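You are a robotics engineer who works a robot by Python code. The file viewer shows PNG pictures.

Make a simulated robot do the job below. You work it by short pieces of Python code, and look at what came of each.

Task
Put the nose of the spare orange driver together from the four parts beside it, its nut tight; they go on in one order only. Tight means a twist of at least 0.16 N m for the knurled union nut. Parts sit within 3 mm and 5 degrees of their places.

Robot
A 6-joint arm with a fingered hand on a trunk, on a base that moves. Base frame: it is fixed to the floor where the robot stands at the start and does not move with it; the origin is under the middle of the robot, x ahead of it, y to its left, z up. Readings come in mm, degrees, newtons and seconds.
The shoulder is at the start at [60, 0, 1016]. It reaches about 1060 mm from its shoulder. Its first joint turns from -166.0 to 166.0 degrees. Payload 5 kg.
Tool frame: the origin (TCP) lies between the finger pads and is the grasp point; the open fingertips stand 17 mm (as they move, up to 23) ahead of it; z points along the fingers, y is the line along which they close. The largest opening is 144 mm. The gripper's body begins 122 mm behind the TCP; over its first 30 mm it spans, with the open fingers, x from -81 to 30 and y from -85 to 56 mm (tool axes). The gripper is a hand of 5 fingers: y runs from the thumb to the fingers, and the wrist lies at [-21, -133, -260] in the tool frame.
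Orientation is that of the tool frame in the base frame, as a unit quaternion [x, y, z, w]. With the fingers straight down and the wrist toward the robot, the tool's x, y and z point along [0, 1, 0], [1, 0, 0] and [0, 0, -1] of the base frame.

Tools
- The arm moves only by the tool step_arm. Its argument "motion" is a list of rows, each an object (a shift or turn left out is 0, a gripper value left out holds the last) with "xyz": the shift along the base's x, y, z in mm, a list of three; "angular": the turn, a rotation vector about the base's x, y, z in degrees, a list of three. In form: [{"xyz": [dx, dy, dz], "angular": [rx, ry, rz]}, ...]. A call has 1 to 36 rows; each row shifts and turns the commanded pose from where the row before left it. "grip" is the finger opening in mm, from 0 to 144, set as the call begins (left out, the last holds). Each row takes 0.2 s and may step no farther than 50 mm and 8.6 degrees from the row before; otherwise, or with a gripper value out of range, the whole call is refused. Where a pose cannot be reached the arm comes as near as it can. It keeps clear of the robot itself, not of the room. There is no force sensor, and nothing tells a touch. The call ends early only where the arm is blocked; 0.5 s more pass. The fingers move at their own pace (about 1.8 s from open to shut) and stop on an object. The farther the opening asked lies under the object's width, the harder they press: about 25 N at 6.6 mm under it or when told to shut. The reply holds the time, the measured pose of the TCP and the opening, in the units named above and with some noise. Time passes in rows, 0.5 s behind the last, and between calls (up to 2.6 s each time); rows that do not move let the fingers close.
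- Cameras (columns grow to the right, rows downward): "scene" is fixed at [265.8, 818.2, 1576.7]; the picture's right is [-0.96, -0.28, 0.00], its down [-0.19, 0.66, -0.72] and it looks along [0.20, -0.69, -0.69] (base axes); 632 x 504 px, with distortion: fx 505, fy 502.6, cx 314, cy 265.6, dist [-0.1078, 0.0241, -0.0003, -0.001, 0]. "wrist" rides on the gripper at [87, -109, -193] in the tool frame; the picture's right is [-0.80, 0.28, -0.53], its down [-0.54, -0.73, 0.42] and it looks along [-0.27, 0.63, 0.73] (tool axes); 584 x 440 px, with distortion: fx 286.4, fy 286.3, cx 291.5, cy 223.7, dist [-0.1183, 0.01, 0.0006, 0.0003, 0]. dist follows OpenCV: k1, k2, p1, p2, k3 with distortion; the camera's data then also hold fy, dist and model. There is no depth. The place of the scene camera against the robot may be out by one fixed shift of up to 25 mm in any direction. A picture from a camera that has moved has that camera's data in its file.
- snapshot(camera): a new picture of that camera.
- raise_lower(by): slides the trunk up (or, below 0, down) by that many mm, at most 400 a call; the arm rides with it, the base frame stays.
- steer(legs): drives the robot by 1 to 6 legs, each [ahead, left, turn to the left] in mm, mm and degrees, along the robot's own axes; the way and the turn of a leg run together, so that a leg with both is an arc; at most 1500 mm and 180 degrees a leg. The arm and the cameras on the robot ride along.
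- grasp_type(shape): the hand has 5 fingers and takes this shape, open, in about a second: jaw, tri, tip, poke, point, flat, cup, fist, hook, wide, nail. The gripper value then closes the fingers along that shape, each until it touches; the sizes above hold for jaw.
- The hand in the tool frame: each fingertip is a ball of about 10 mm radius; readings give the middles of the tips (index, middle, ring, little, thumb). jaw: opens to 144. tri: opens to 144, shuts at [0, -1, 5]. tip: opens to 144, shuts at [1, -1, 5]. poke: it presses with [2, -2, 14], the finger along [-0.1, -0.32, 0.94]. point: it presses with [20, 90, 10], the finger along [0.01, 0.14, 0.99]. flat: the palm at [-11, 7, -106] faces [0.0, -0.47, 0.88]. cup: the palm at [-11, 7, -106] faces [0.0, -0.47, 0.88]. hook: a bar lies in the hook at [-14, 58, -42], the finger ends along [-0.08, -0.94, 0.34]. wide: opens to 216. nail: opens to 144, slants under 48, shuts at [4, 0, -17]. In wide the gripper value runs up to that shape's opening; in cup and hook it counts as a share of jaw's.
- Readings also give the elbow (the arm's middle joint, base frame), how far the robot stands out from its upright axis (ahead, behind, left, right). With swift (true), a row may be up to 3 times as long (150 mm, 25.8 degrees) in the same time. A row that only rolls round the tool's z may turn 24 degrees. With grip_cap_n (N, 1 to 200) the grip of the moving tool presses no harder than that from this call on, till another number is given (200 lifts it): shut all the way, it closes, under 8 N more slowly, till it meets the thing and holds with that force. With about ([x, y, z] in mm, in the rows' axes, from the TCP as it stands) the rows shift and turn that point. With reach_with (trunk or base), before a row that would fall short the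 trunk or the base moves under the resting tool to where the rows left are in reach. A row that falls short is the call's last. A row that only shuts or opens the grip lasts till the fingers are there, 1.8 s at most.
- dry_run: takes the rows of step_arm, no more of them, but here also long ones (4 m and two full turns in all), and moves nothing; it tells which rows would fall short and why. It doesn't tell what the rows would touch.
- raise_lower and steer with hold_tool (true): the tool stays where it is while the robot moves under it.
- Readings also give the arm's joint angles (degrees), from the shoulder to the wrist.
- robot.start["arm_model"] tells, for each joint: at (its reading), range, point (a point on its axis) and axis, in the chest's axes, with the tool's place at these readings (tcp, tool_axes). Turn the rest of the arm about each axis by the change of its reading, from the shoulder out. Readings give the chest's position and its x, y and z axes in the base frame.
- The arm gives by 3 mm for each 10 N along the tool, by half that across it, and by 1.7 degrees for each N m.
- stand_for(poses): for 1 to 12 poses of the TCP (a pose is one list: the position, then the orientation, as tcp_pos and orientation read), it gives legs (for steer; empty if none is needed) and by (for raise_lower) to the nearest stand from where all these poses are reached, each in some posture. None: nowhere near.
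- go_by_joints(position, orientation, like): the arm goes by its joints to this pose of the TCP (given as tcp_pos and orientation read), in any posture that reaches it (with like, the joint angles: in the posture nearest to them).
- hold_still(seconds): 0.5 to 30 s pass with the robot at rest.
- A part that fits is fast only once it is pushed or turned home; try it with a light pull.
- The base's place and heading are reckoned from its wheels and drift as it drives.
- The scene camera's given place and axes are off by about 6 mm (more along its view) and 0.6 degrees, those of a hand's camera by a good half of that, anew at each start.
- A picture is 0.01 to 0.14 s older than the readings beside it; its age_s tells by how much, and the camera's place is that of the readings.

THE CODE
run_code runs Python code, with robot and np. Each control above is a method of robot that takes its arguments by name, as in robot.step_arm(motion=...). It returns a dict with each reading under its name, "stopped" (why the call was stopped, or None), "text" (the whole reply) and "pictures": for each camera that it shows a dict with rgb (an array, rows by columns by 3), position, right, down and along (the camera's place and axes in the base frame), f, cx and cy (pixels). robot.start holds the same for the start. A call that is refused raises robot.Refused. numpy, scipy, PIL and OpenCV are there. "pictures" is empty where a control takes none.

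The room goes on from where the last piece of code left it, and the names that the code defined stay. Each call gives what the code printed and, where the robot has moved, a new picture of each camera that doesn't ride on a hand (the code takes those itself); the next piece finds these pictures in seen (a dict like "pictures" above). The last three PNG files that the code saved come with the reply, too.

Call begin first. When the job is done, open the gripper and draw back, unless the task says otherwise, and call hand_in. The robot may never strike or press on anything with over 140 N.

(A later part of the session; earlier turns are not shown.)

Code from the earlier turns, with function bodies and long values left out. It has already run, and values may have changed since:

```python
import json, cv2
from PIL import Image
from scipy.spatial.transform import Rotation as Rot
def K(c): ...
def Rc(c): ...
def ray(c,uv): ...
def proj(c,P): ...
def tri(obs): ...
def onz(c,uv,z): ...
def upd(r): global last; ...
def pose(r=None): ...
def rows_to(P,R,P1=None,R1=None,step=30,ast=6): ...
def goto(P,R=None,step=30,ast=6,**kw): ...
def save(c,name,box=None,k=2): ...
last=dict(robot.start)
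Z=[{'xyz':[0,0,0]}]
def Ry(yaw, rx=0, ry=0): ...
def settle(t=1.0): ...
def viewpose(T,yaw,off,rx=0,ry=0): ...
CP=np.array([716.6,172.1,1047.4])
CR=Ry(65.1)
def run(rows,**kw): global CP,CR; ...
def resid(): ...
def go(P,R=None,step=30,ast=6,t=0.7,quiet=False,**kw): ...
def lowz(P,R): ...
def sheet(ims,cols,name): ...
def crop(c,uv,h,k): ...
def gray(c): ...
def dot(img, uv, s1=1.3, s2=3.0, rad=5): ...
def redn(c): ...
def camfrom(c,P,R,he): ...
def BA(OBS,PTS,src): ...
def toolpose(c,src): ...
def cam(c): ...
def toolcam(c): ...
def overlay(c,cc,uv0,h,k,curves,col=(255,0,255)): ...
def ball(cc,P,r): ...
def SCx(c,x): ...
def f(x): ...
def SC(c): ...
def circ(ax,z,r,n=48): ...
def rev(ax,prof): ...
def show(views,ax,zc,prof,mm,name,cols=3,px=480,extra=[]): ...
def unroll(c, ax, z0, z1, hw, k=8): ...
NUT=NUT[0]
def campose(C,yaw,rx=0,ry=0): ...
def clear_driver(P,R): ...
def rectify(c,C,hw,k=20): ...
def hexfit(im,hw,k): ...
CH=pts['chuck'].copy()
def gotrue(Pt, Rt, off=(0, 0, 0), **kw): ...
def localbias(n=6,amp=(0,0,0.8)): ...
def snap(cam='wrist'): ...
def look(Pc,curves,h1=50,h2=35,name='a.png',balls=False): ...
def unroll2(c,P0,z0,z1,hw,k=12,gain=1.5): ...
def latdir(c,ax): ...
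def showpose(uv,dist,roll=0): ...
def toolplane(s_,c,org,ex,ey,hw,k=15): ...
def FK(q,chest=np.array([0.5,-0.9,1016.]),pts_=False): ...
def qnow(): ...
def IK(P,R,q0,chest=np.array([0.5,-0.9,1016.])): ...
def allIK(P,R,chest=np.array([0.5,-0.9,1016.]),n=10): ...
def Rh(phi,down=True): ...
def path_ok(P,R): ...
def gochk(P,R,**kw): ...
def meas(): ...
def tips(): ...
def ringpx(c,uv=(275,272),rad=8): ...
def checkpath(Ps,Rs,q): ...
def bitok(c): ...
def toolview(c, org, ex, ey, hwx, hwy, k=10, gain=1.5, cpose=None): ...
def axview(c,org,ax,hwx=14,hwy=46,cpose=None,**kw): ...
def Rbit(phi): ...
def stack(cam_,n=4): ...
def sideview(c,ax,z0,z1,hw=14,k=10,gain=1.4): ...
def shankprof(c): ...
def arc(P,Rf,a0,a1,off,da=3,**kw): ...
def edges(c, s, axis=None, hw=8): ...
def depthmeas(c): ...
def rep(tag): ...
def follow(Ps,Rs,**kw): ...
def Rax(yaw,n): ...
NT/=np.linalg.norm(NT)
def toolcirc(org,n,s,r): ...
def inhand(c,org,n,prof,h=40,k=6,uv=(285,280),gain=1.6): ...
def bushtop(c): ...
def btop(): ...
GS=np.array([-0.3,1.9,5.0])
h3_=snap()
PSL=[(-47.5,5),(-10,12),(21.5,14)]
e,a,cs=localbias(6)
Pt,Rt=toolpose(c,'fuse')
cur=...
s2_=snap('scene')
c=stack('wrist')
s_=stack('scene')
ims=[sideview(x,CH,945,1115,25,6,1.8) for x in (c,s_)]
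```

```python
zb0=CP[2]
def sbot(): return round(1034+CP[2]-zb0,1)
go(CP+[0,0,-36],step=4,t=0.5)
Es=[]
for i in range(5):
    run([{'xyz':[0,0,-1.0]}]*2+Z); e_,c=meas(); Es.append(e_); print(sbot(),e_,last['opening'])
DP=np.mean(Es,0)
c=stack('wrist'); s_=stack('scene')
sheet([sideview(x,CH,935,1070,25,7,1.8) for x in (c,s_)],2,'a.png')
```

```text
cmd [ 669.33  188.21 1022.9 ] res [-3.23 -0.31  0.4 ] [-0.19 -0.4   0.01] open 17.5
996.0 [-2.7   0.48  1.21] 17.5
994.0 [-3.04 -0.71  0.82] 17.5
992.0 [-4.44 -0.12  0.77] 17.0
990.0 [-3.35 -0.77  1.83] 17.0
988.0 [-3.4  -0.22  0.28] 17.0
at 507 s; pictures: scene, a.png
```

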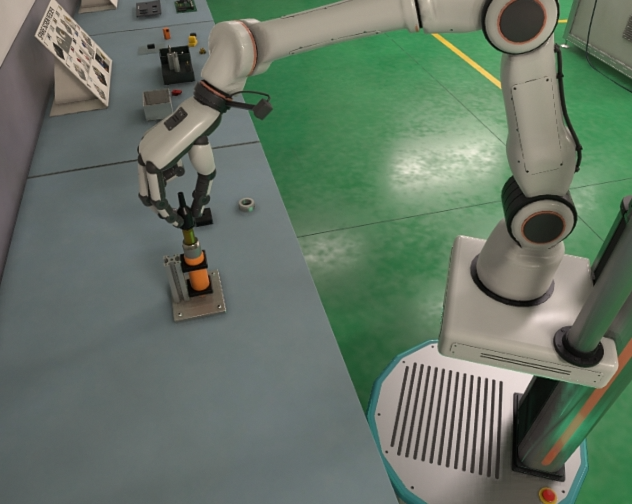

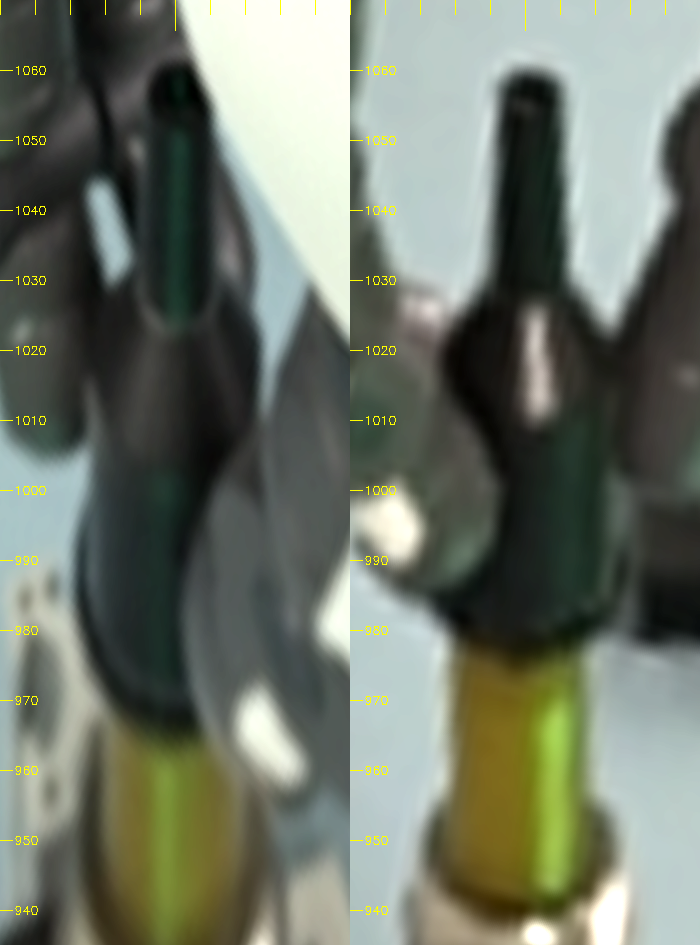

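```python
go(CP+[1.6,0.5,0],step=1,t=0)
go(CP+[0,0,-3],step=1)
c=stack('wrist'); s_=stack('scene')
sheet([sideview(x,CH,935,1070,25,7,1.8) for x in (c,s_)],2,'a.png'); print(sbot())
```

```text
cmd [ 670.93  188.71 1012.9 ] res [-3.13 -0.11  1.1 ] [-0.14 -0.3   0.01] open 17.0
cmd [ 670.93  188.71 1009.9 ] res [-2.83 -0.41  0.8 ] [-0.14 -0.3   0.01] open 17.0
985.0
at 510 s; pictures: scene, a.png
```

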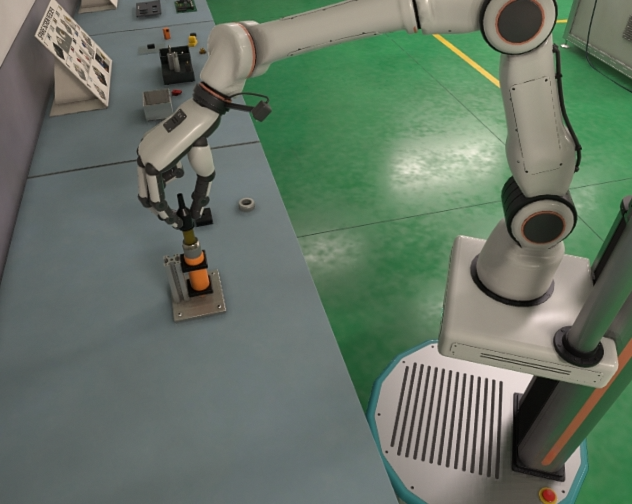

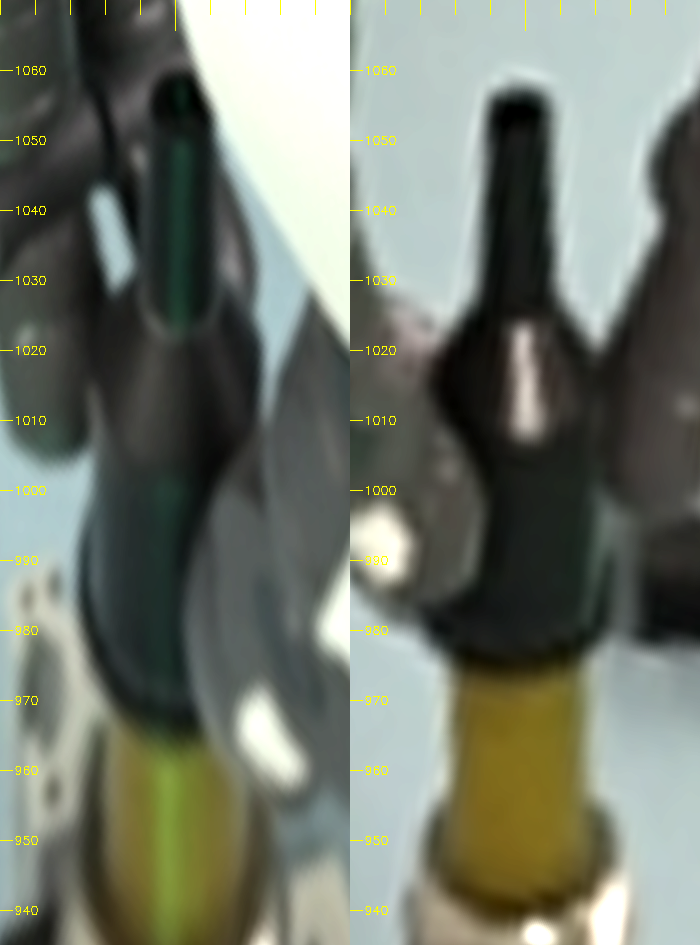

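```python
for i in range(20):
    run([{'xyz':[0,0,-1.0]}]*2+Z); e_,c=meas(); print(sbot(),e_-DP,last['opening'],last['fingertips'][4])
    if e_[2]-DP[2]>2.2: break
c=stack('wrist'); s_=stack('scene')
sheet([sideview(x,CH,925,1050,25,7,1.8) for x in (c,s_)],2,'a.png')
```

```text
983.0 [-0.05 -0.81  0.03] 17.4 [0.4, -20.5, 3.8]
981.0 [-0.18 -0.24 -0.33] 17.4 [0.4, -20.5, 3.8]
979.0 [ 0.73  0.8  -0.48] 17.4 [0.4, -20.5, 3.8]
977.0 [-0.13  0.28  0.45] 17.4 [0.4, -20.5, 3.8]
975.0 [ 0.46 -0.3   0.62] 15.3 [1.1, -19.3, 4.8]
973.0 [-0.8  -0.62  0.55] 15.2 [-0.7, -18.2, 3.8]
971.0 [-0.68  0.26  0.07] 15.4 [-0.7, -18.2, 3.8]
969.0 [-0.6  -0.5   0.35] 15.4 [-0.7, -18.2, 3.8]
967.0 [-0.09  0.32  0.25] 15.4 [-0.7, -18.2, 3.8]
965.0 [-1.17  0.13  0.24] 15.4 [-0.7, -18.2, 3.8]
963.0 [-1.06 -0.29  0.52] 15.4 [-0.4, -20.1, 4.1]
961.0 [-0.2  -0.94  0.96] 15.6 [-0.4, -20.1, 4.1]
959.0 [-0.31 -0.02  0.02] 15.6 [-0.4, -20.1, 4.1]
957.0 [ 0.01 -0.01 -0.93] 15.7 [1.2, -19.8, 3.8]
955.0 [-0.46  0.55  0.36] 16.2 [-0.6, -20.2, 3.5]
953.0 [-0.33 -0.06  0.4 ] 16.2 [-0.6, -20.2, 3.5]
951.0 [-0.57 -0.12  0.04] 16.2 [-0.6, -20.2, 3.5]
949.0 [-0.75  0.34  1.68] 16.3 [-0.6, -20.2, 3.5]
947.0 [-0.5  -0.38  2.78] 16.3 [-0.6, -20.2, 3.5]
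at 523 s; pictures: scene, a.png
```

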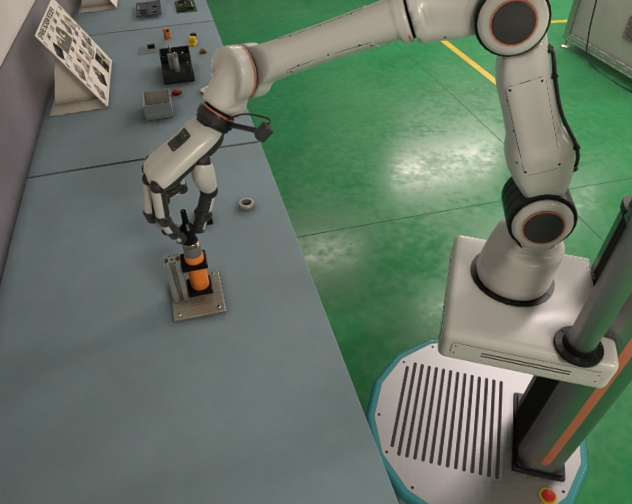

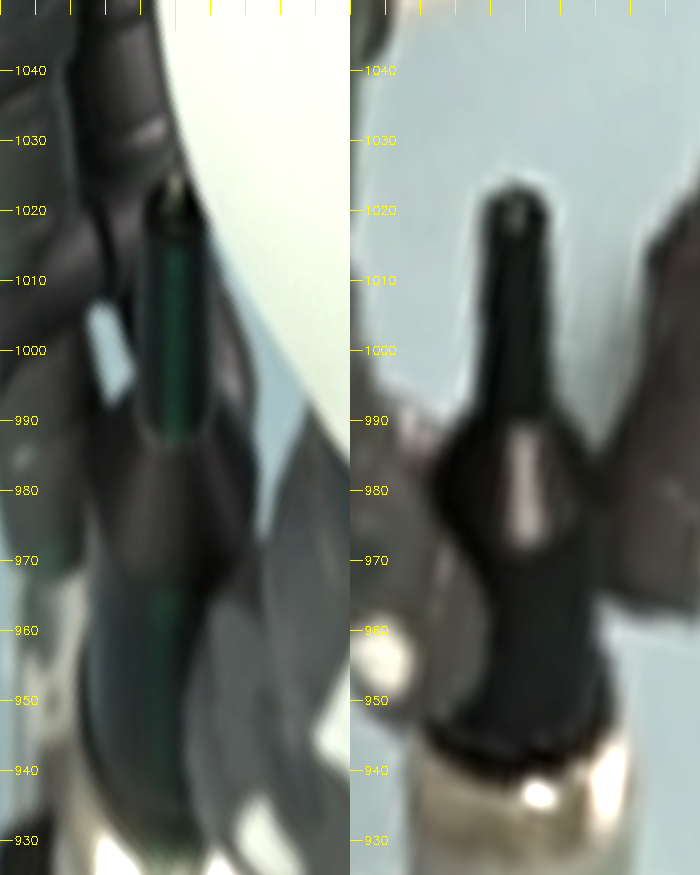

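```python
run([{'xyz':[0,0,-0.6]}]*2+Z); print(sbot(),meas()[0]-DP)
run([{'xyz':[0,0,1.0]}]*4+Z); print(sbot(),meas()[0]-DP)
run(Z*4,grip=55,grip_cap_n=10); print(last['opening'])
go(CP+[0,0,90],step=10)
c=stack('wrist'); s_=stack('scene')
show([c,s_],CH,985,[(1019,5),(982,12),(950,14.2)],55,'a.png',cols=2,px=700)
```

```text
945.8 [-0.5  -0.58  3.88]
949.8 [-0.18 -1.11  0.48]
55.4
cmd [ 670.93  188.71 1064.7 ] res [-3.13  0.89  0.5 ] [-0.1  -0.19 -0.09] open 55.4
at 530 s; pictures: scene, a.png
```

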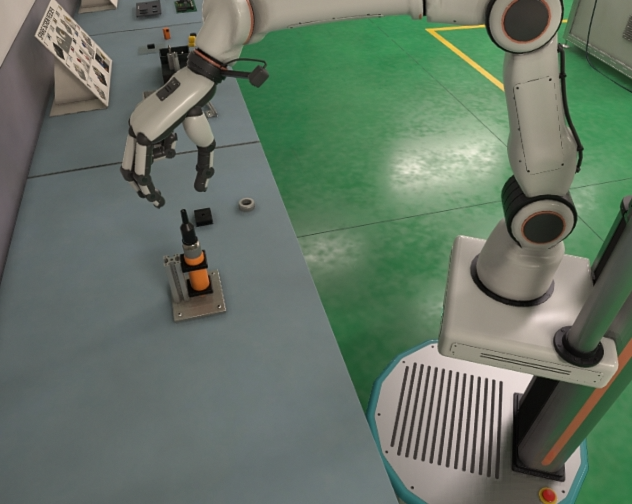

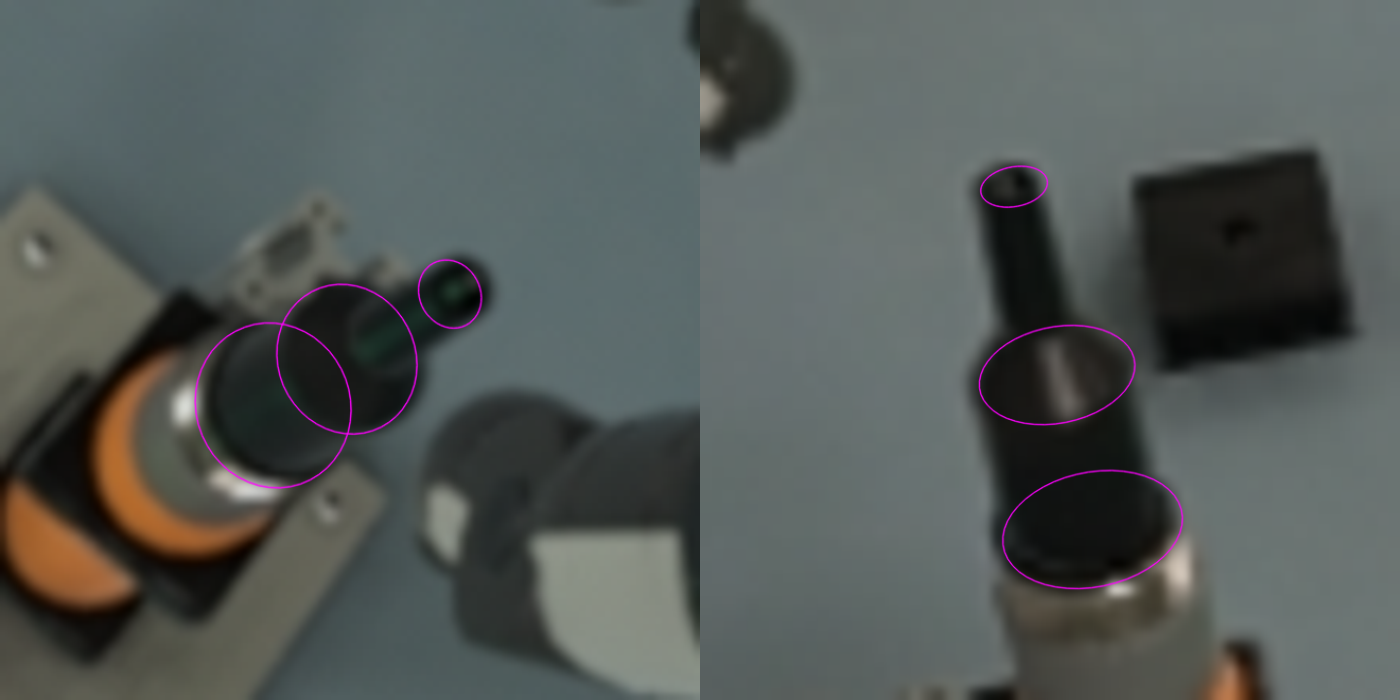

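```python
NT2=np.array([-0.02,-0.028,1]); NT2/=np.linalg.norm(NT2); GN=np.array([-0.3,1.2,4.9])
run(Z,grip=56)
go(CP+[0,0,25],step=25,t=0)
gochk([NUT[0],NUT[1],1060],Ry(50))
gotrue([NUT[0],NUT[1],850],Rax(50,NT2),GN,step=20)
def localbias(n=6,amp=(0,0,1.3)):
    Es=[];As=[];cs=[]
    for i in range(n):
        run([{'xyz':(np.array(amp)*(1 if i%2==0 else -1)).tolist()}]+Z); c=snap(); cs.append(c)
        for src in ('read','cam'):
            P,R=toolpose(c,src); Es.append(P-CP); As.append(np.degrees((CR.inv()*R).as_rotvec()))
    Es=np.array(Es);As=np.array(As); print('bias',Es.mean(0),'sd',Es.std(0),'ang',As.mean(0))
    e,a=Es.mean(0),Rot.from_rotvec(np.radians(As.mean(0)))
    for c in cs: c['DP']=e; c['DR']=a
    return e,a,cs
DP,DR,cs=localbias(8); print(last['fingertips'])
im=np.mean([rectify(x,NUT,28,12) for x in cs],0); im=np.clip(im*1.8,0,255).astype(np.uint8)
for r_ in (12.5,19): cv2.circle(im,(336,336),int(r_*12),(255,0,255),1,cv2.LINE_AA)
Image.fromarray(im).save('b.png')
c,s_=look(NUT,rev(NUT,[(NUT[2],19),(NUT[2],12.5),(800.3,19)]))
```

```text
cmd [ 670.93  188.71 1089.7 ] res [-4.13  1.19  1.3 ] [-0.14 -0.3  -0.1 ] open 56.0
cmd [ 687.2  -112.07 1060.  ] res [-3.1  -0.13  0.7 ] [ 0.28 -0.23  0.23] open 56.0
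   q [  22.5   25.2   70.    10.2   89.8 -105.7]
cmd [ 689.57 -112.69  853.89] res [-3.57 -1.41 -0.09] [ 0.2  -0.2   0.04] open 56.0
bias [-3.11 -0.91  0.99] sd [0.74 0.53 0.51] ang [-0.42 -0.02 -0.04]
[[11.8, 37.7, 5.5], [-11.9, 37.9, 6.2], [-35.0, -10.1, -79.6], [-52.4, -12.2, -88.2], [-0.1, -38.8, 3.6]]
at 543 s; pictures: scene, b.png, a.png
```

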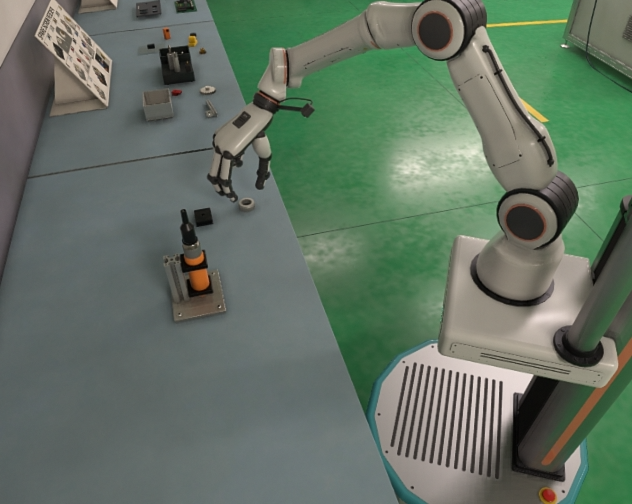

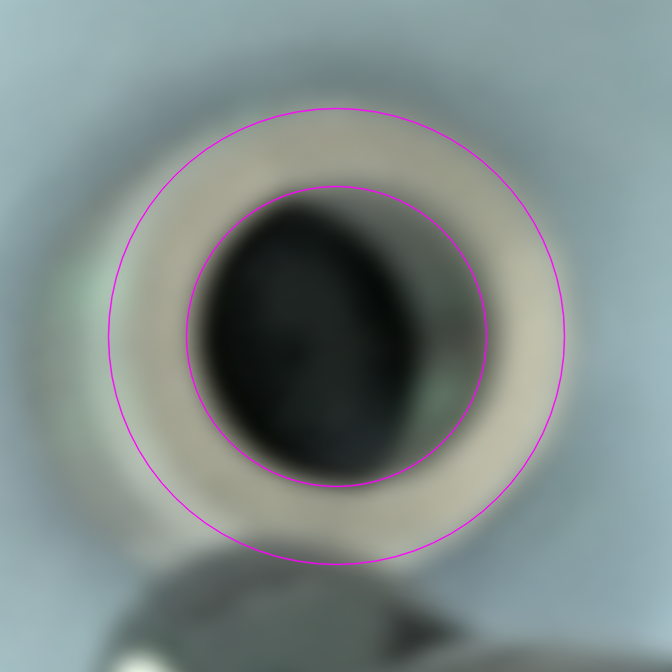

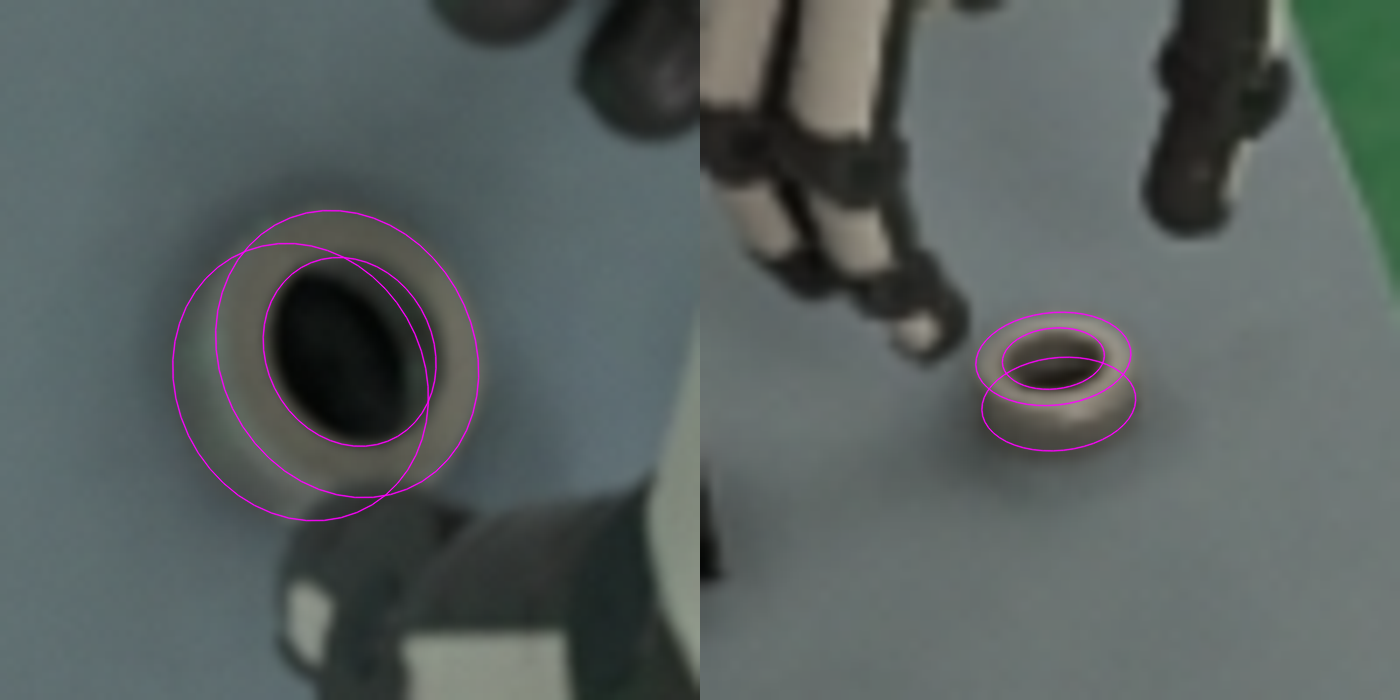

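```python
NU=NUT+[0.6,0,0]
run(Z*2,grip=48)
gotrue([NU[0],NU[1],815.5],Rax(50,NT2),GN,step=6)
for i in range(8):
    run([{'xyz':[0,0,-0.8]}]+Z); e_,c=meas(); t=np.array(last['fingertips'])
    zt=(CP+DP+(CR*DR).apply(GN))[2]
    print(round(zt,1),e_-DP,t[0],t[1],t[4],last['opening'],resid()[1])
    if e_[2]>DP[2]+1.2 or zt<810.2: break
```

```text
cmd [ 689.9  -112.05  819.38] res [-3.7  -0.75  1.92] [ 0.26 -0.23  0.26] open 48.4
814.7 [ 0.22  0.66 -0.66] [11.5 34.2  6.3] [-11.7  33.8   5.7] [  0.3 -35.    3.8] 48.4 [ 0.26 -0.23  0.26]
813.9 [0.18 0.66 0.14] [11.5 34.2  6.3] [-11.7  33.8   5.7] [  0.3 -35.    3.8] 48.4 [ 0.26 -0.23  0.26]
813.1 [ 0.1  -0.27  0.58] [11.5 34.2  6.3] [-11.7  33.8   5.7] [  0.3 -35.    3.8] 48.4 [ 0.26 -0.23  0.26]
812.3 [-0.02  0.06  0.4 ] [11.5 34.2  6.3] [-11.7  33.8   5.7] [  0.3 -35.    3.8] 48.7 [ 0.12 -0.3   0.26]
811.5 [ 0.51 -0.37  1.84] [11.5 34.2  6.3] [-11.7  33.8   5.7] [ -0.8 -35.2   5.2] 46.9 [-0.17 -0.07  0.26]
at 549 s; pictures: scene
```

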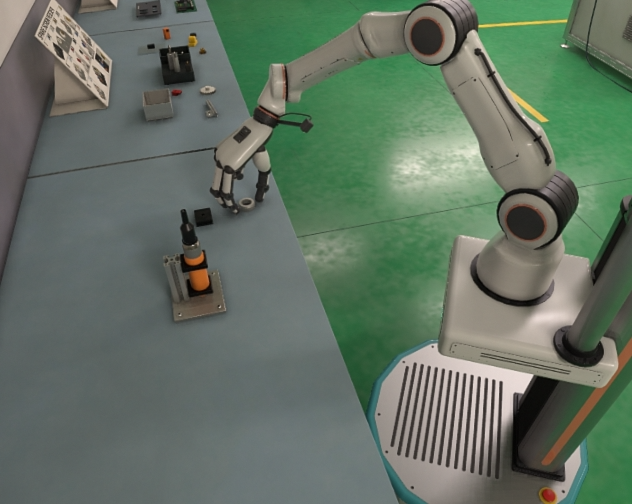

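```python
run([{'xyz':[0,0,0.4]}]+Z)
h0=snap()
run(Z*6,grip=0,grip_cap_n=4); print(last['opening'],last['fingertips'],resid())
run(Z*3,grip=0,grip_cap_n=9); print(last['opening'],last['fingertips'],resid())
h1_=snap()
go(CP+[0,0,4],step=1.0); h2_=snap(); print(last['opening'],last['fingertips'])
settle(6); h3_=snap(); print(last['opening'],last['fingertips']); s_=snap('scene')
PN=[(-2.7,19),(-2.7,12.5),(12,19)]
sheet([inhand(x,GN,NT2,PN,h=48,k=5,uv=(285,278)) for x in (h0,h1_,h2_,h3_)]+[crop(s_,(245,200),24,10)],3,'a.png')
```

```text
30.9 [[13.1, 25.0, 5.7], [-12.1, 24.9, 5.6], [-36.1, -8.5, -89.6], [-52.5, -9.6, -96.1], [0.5, -29.0, 5.6]] (array([-2.5 , -2.05,  3.12]), array([-0.06, -0.11,  0.15]))
29.9 [[13.1, 25.0, 5.7], [-12.1, 24.1, 5.2], [-35.7, -7.1, -91.9], [-51.8, -8.2, -99.7], [-0.2, -28.4, 4.1]] (array([-2.5 , -1.95,  3.12]), array([ 0.05, -0.15,  0.26]))
cmd [ 689.9  -112.05  819.78] res [-3.8  -1.45 -0.28] [ 0.15 -0.19  0.15] open 30.3
30.3 [[13.1, 25.0, 5.1], [-12.1, 24.1, 5.2], [-35.0, -5.9, -93.1], [-51.8, -8.1, -99.9], [-0.2, -28.4, 4.1]]
30.4 [[13.1, 25.0, 5.1], [-12.1, 24.1, 5.2], [-35.0, -5.9, -93.1], [-51.8, -8.1, -99.9], [0.8, -27.9, 3.8]]
at 561 s; pictures: scene, a.png
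```

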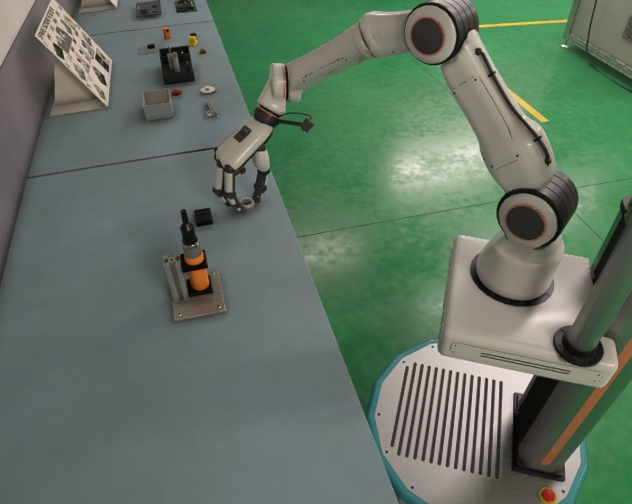

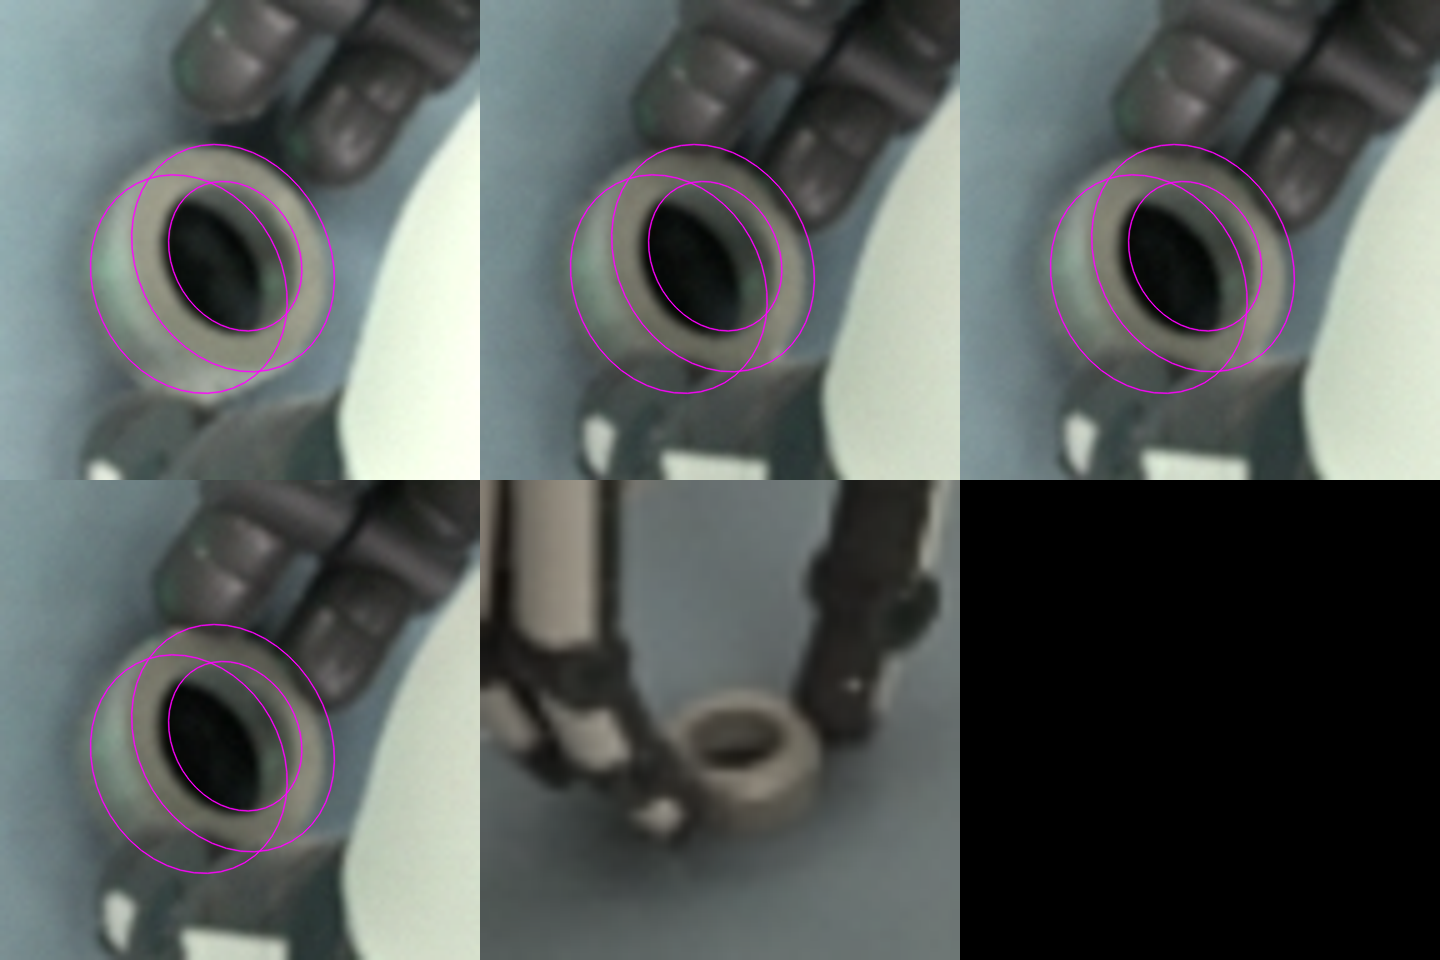

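```python
def shiftpx(a,b,box=(268,258,302,298)):
    x0,y0,x1,y1=box; A=gray(a).astype(np.float32); Bm=gray(b).astype(np.float32)
    M=np.array([[1,0,x0],[0,1,y0]],np.float32)
    cc,M=cv2.findTransformECC(A[y0:y1,x0:x1],Bm,M,cv2.MOTION_TRANSLATION,(3,100,1e-6),None,1); return M[:,2]-[x0,y0],round(cc,3)
go(CP+[0,0,6],step=1.5); h4_=snap(); print(last['opening'],shiftpx(h3_,h4_),shiftpx(h2_,h3_))
settle(6); h5_=snap(); print(last['opening'],shiftpx(h4_,h5_)); s_=snap('scene')
sheet([inhand(x,GN,NT2,PN,h=48,k=5,uv=(285,278)) for x in (h4_,h5_)]+[crop(s_,(245,200),24,10)],3,'a.png')
```

```text
cmd [ 689.9  -112.05  825.78] res [-2.6   0.45  1.12] [ 0.05 -0.15  0.15] open 29.4
29.4 (array([-0.48,  0.51]), 0.971) (array([-0.16, -0.34]), 0.995)
28.2 (array([-0.02,  0.21]), 0.995)
at 569 s; pictures: scene, a.png
```

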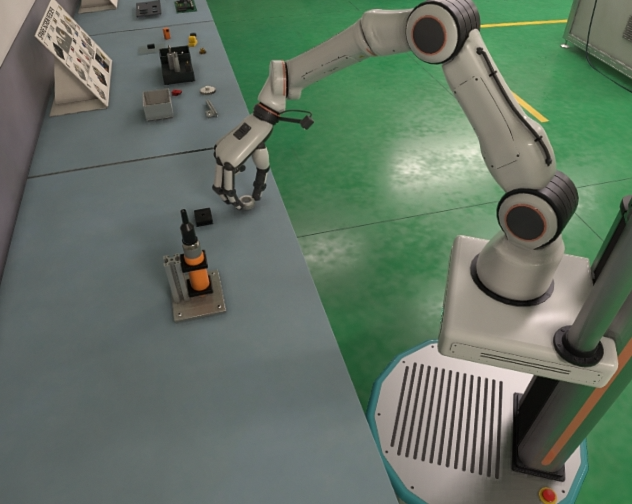

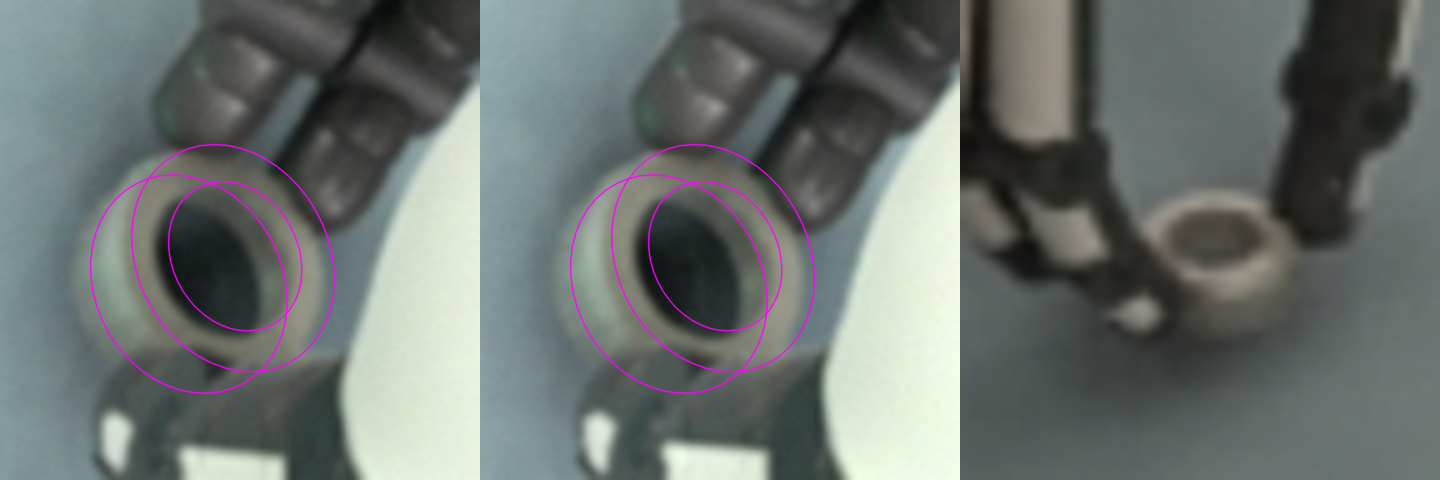

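```python
go(CP+[0,0,-8.5],step=1.0); print(meas()[0]-DP)
run(Z*3,grip=37); print(last['opening'],last['fingertips'])
go(CP+[0,0,3],step=1.0,t=0)
NT3=np.array([-0.02,0.017,1]); NT3/=np.linalg.norm(NT3); GN=np.array([0.2,0.5,4.9])
c=snap(); 
gotrue([NU[0],NU[1],815],Rax(50,NT3),GN,step=1,ast=0.7)
for i in range(9):
    run([{'xyz':[0,0,-0.8]}]+Z); e_,c=meas(); t=np.array(last['fingertips'])
    zt=(CP+DP+(CR*DR).apply(GN))[2]
    print(round(zt,1),e_-DP,t[0],t[1],t[4],last['opening'],resid()[1])
    if e_[2]>DP[2]+2.0 or zt<809.5: break
h0=snap(); s_=snap('scene')
PN=[(-4.5,19),(-4.5,12.5),(10.5,19)]
sheet([inhand(h0,GN,NT3,PN,h=48,k=5,uv=(285,278)),crop(s_,(245,200),24,10)],2,'a.png')
```

```text
cmd [ 689.9  -112.05  817.28] res [-3.1  -1.55  1.92] [ 0.15 -0.19  0.26] open 28.7
[-0.01 -0.    0.7 ]
36.5 [[12.6, 26.7, 6.1], [-11.5, 27.3, 5.7], [-35.0, -5.9, -93.1], [-51.8, -8.1, -99.9], [0.8, -32.9, 5.2]]
cmd [ 689.9  -112.05  820.28] res [-3.7  -0.85  0.42] [ 0.11 -0.29  0.15] open 36.4
cmd [ 690.87 -111.67  818.91] res [-2.97 -1.03  1.29] [ 0.18 -0.15  0.26] open 35.6
814.2 [-0.71  0.67  0.95] [12.9 28.1  6.8] [-11.5  27.3   5.7] [  0.8 -29.7   5. ] 35.6 [ 0.18 -0.15  0.26]
813.4 [-0.55  0.   -0.38] [12.9 28.1  6.8] [-11.5  27.3   5.7] [  0.8 -29.7   5. ] 35.6 [ 0.18 -0.15  0.26]
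812.6 [0.3  0.37 0.09] [12.9 28.1  6.8] [-11.5  28.9   5.8] [  0.8 -29.7   5. ] 35.5 [ 0.18 -0.15  0.26]
811.8 [ 0.25 -0.01  0.77] [12.9 28.1  6.8] [-11.5  28.9   5.8] [  0.8 -29.7   5. ] 35.8 [ 0.25 -0.3   0.26]
811.0 [ 0.15 -0.5   1.48] [12.5 27.9  6. ] [-13.1  29.2   5.5] [  0.8 -29.7   5. ] 36.3 [ 0.4  -0.23  0.26]
810.2 [1.08 0.   1.93] [12.5 27.9  6. ] [-12.1  27.1   4.8] [  0.8 -29.7   5. ] 36.2 [ 0.21 -0.41  0.26]
809.4 [1.53 0.19 3.  ] [13.3 27.9  6.6] [-12.1  27.1   4.8] [  0.8 -29.7   5. ] 35.7 [ 0.21 -0.41  0.15]
at 580 s; pictures: scene, a.png
```

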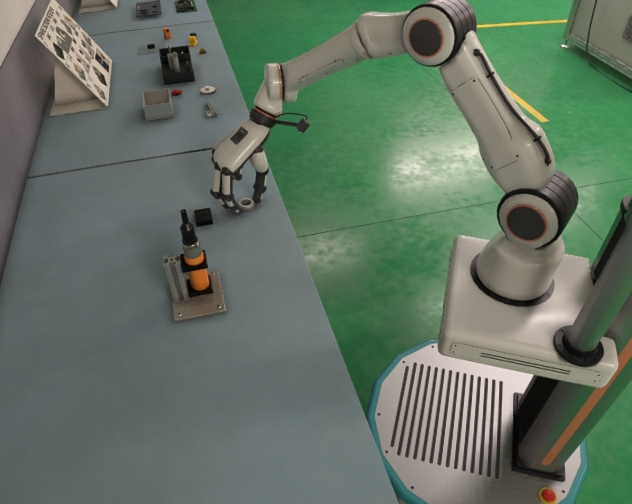

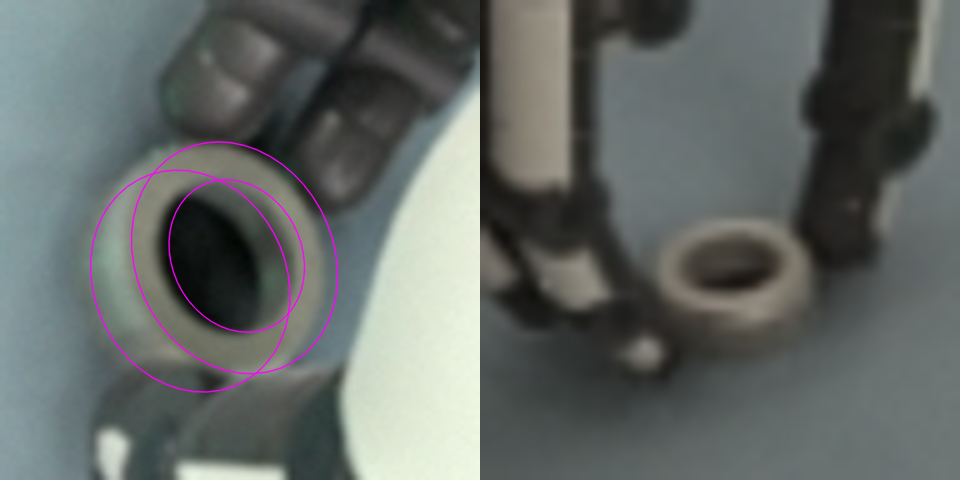

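```python
NT3=np.array([-0.02,0.0,1]); NT3/=np.linalg.norm(NT3)
gotrue([NU[0]-0.3,NU[1]+0.3,810.3],Rax(50,NT3),GN,step=1,ast=0.5)
h0=snap()
run(Z*6,grip=0,grip_cap_n=6); print(last['opening'],last['fingertips'],resid())
run(Z*3,grip=0,grip_cap_n=11); print(last['opening'],last['fingertips'],resid())
h1_=snap()
go(CP+[0,0,10],step=1.0); h2_=snap(); print(last['opening'],last['fingertips'])
settle(8); h3_=snap(); print(last['opening'],last['fingertips']); s_=stack('scene')
print(shiftpx(h5_,h0),shiftpx(h0,h1_),shiftpx(h1_,h2_),shiftpx(h2_,h3_))
PN=[(-2.8,19),(-2.8,12.5),(12,19)]
Pt,Rt=toolpose(h3_,'fuse')
sheet([inhand(x,GN,NT3,PN,h=48,k=5,uv=(285,278)) for x in (h0,h1_,h2_,h3_)]+[overlay(s_,cam(s_),np.array([245,200.]),24,10,[Pt+Rt.apply(toolcirc(GN,NT3,s,r)) for s,r in PN])],3,'a.png')
```

```text
cmd [ 690.52 -111.44  814.21] res [-3.22 -0.86  2.99] [-0.07 -0.2   0.16] open 36.0
30.7 [[11.9, 27.0, 6.1], [-12.0, 26.1, 5.5], [-35.1, -7.7, -91.1], [-51.8, -8.4, -98.3], [1.0, -27.0, 5.2]] (array([-3.62, -0.96,  2.89]), array([-0.18, -0.16,  0.27]))
30.5 [[11.6, 26.0, 6.8], [-12.8, 25.5, 4.4], [-35.9, -6.0, -93.5], [-51.2, -8.2, -99.7], [-0.6, -26.0, 4.6]] (array([-3.52, -0.76,  2.79]), array([-0.07, -0.2 ,  0.26]))
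cmd [ 690.52 -111.44  824.21] res [-4.12 -1.26  0.89] [0.04 0.13 0.05] open 29.8
29.8 [[11.6, 26.0, 6.8], [-11.7, 25.0, 6.6], [-35.9, -6.0, -93.5], [-51.2, -8.2, -99.7], [-0.6, -26.0, 4.6]]
29.4 [[11.6, 26.0, 6.8], [-11.9, 23.8, 4.9], [-35.9, -6.0, -93.5], [-51.2, -8.2, -99.7], [0.7, -26.7, 4.5]]
(array([ 1.18, -2.23]), 0.945) (array([ 0.19, -0.15]), 0.986) (array([-0.44,  0.18]), 0.988) (array([-0.3 ,  0.44]), 0.986)
at 595 s; pictures: scene, a.png
```

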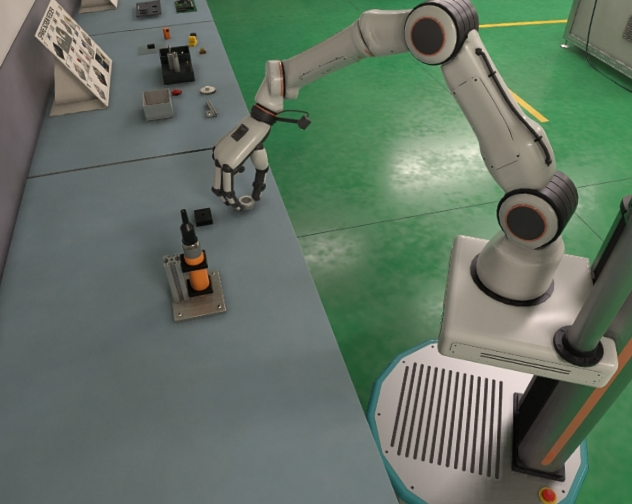

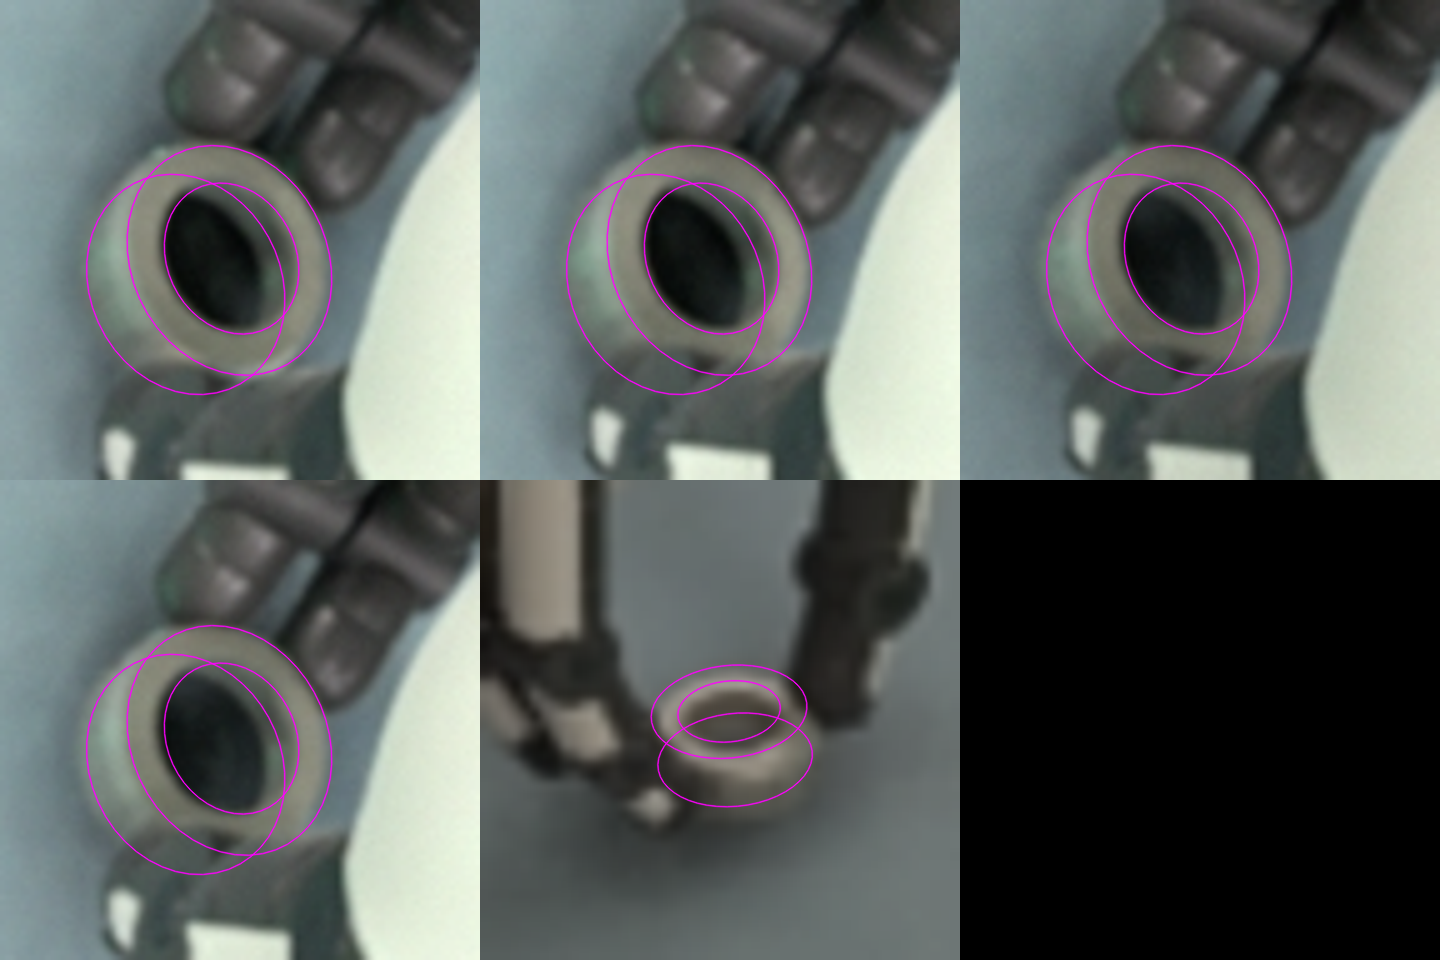

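```python
RNUT=Rax(50,NT3)
go(CP+[0,0,228],step=22,t=0); x=snap(); print(last['opening'],shiftpx(h3_,x,(262,246,280,270)))
DP=np.array([-4.5,-0.3,0.9])
gotrue([CH[0],CH[1],1048],RNUT,GN,step=25,t=0.3)
c=snap(); s_=snap('scene')
ims=[sideview(x,CH,945,1075,28,6,1.6) for x in (c,s_)]
sheet(ims,2,'a.png')
sheet([inhand(x,GN,NT3,PN,h=48,k=6,uv=(280,280)) for x in (h3_,c)],2,'b.png')
```

```text
cmd [ 690.52 -111.44 1052.21] res [-4.52 -0.66 -0.01] [0.04 0.13 0.05] open 29.6
29.6 (array([ 1.15, -0.89]), 0.505)
Traceback (most recent call last):
  File "code82", line 5, in <module>
    gotrue([CH[0],CH[1],1048],RNUT,GN,step=25,t=0.3)
    ~~~~~~^^^^^^^^^^^^^^^^^^^^^^^^^^^^^^^^^^^^^^^^^^
  File "code19", line 14, in gotrue
    go(np.array(Pt)-Rt.apply(off)-DP,Rt*DR.inv(),**kw)
    ~~^^^^^^^^^^^^^^^^^^^^^^^^^^^^^^^^^^^^^^^^^^^^^^^^
  File "code9", line 20, in go
    if t: settle(t)
          ~~~~~~^^^
  File "code7", line 6, in settle
    return upd(robot.hold_still(seconds=t))
               ~~~~~~~~~~~~~~~~^^^^^^^^^^^
Refused: 0.3 is not a number from 0.5 to 30
at 602 s; pictures: scene
```

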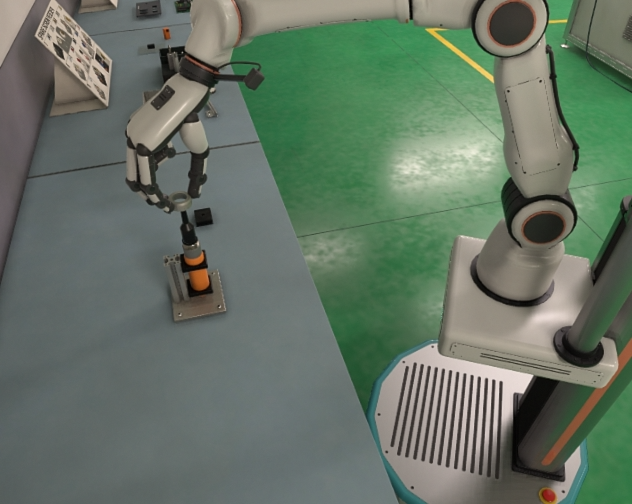

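```python
print(resid(),last['opening'])
c=snap(); s_=snap('scene')
ims=[sideview(x,CH,945,1075,28,6,1.6) for x in (c,s_)]
sheet(ims,2,'a.png')
sheet([inhand(x,GN,NT3,PN,h=48,k=6,uv=(280,280)) for x in (h3_,c)],2,'b.png')
```

```text
(array([-2.95,  2.23,  0.8 ]), array([ 0.22, -0.06,  0.15])) 29.2
at 602 s; pictures: a.png, b.png
```

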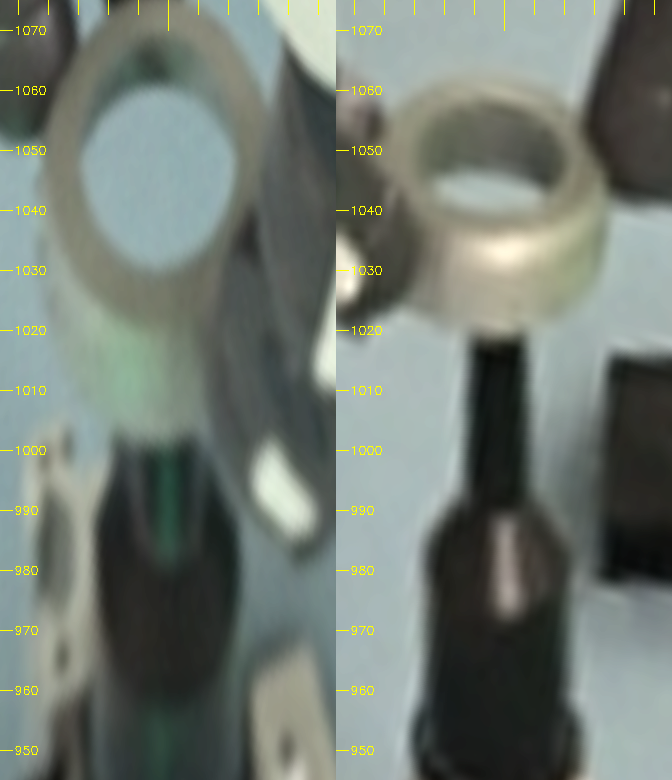

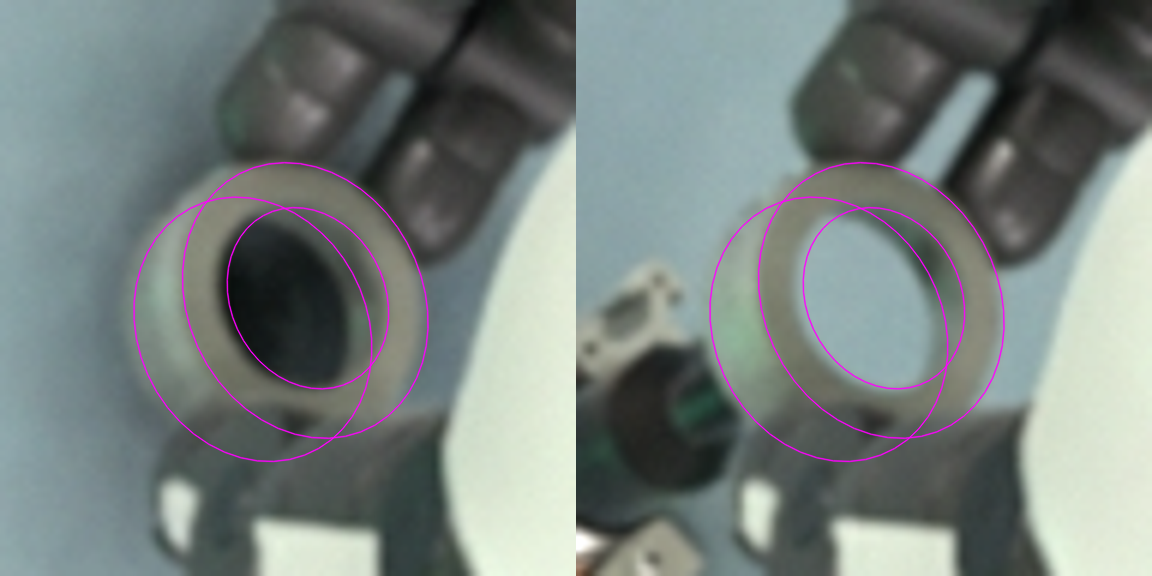

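```python
go(CP+[0.4,-1.6,0],step=2,t=0)
zb0=CP[2]
def nbot(): return round(1035.5+CP[2]-zb0,1)
go(CP+[0,0,-52],step=5,t=0.5)
c=snap(); s_=stack('scene'); print(nbot())
sheet([sideview(x,CH,930,1035,28,8,1.6) for x in (c,s_)],2,'a.png')
sheet([inhand(x,GN,NT3,[],h=48,k=6,uv=(285,280)) for x in (c,)],1,'b.png')
```

```text
cmd [ 670.15  188.17 1052.  ] res [-1.55 -0.67  1.6 ] [ 0.29 -0.21  0.15] open 28.4
cmd [ 670.15  188.17 1000.  ] res [-3.35  0.83  1.4 ] [ 0.25 -0.31  0.15] open 29.8
983.5
at 606 s; pictures: scene, a.png, b.png
```

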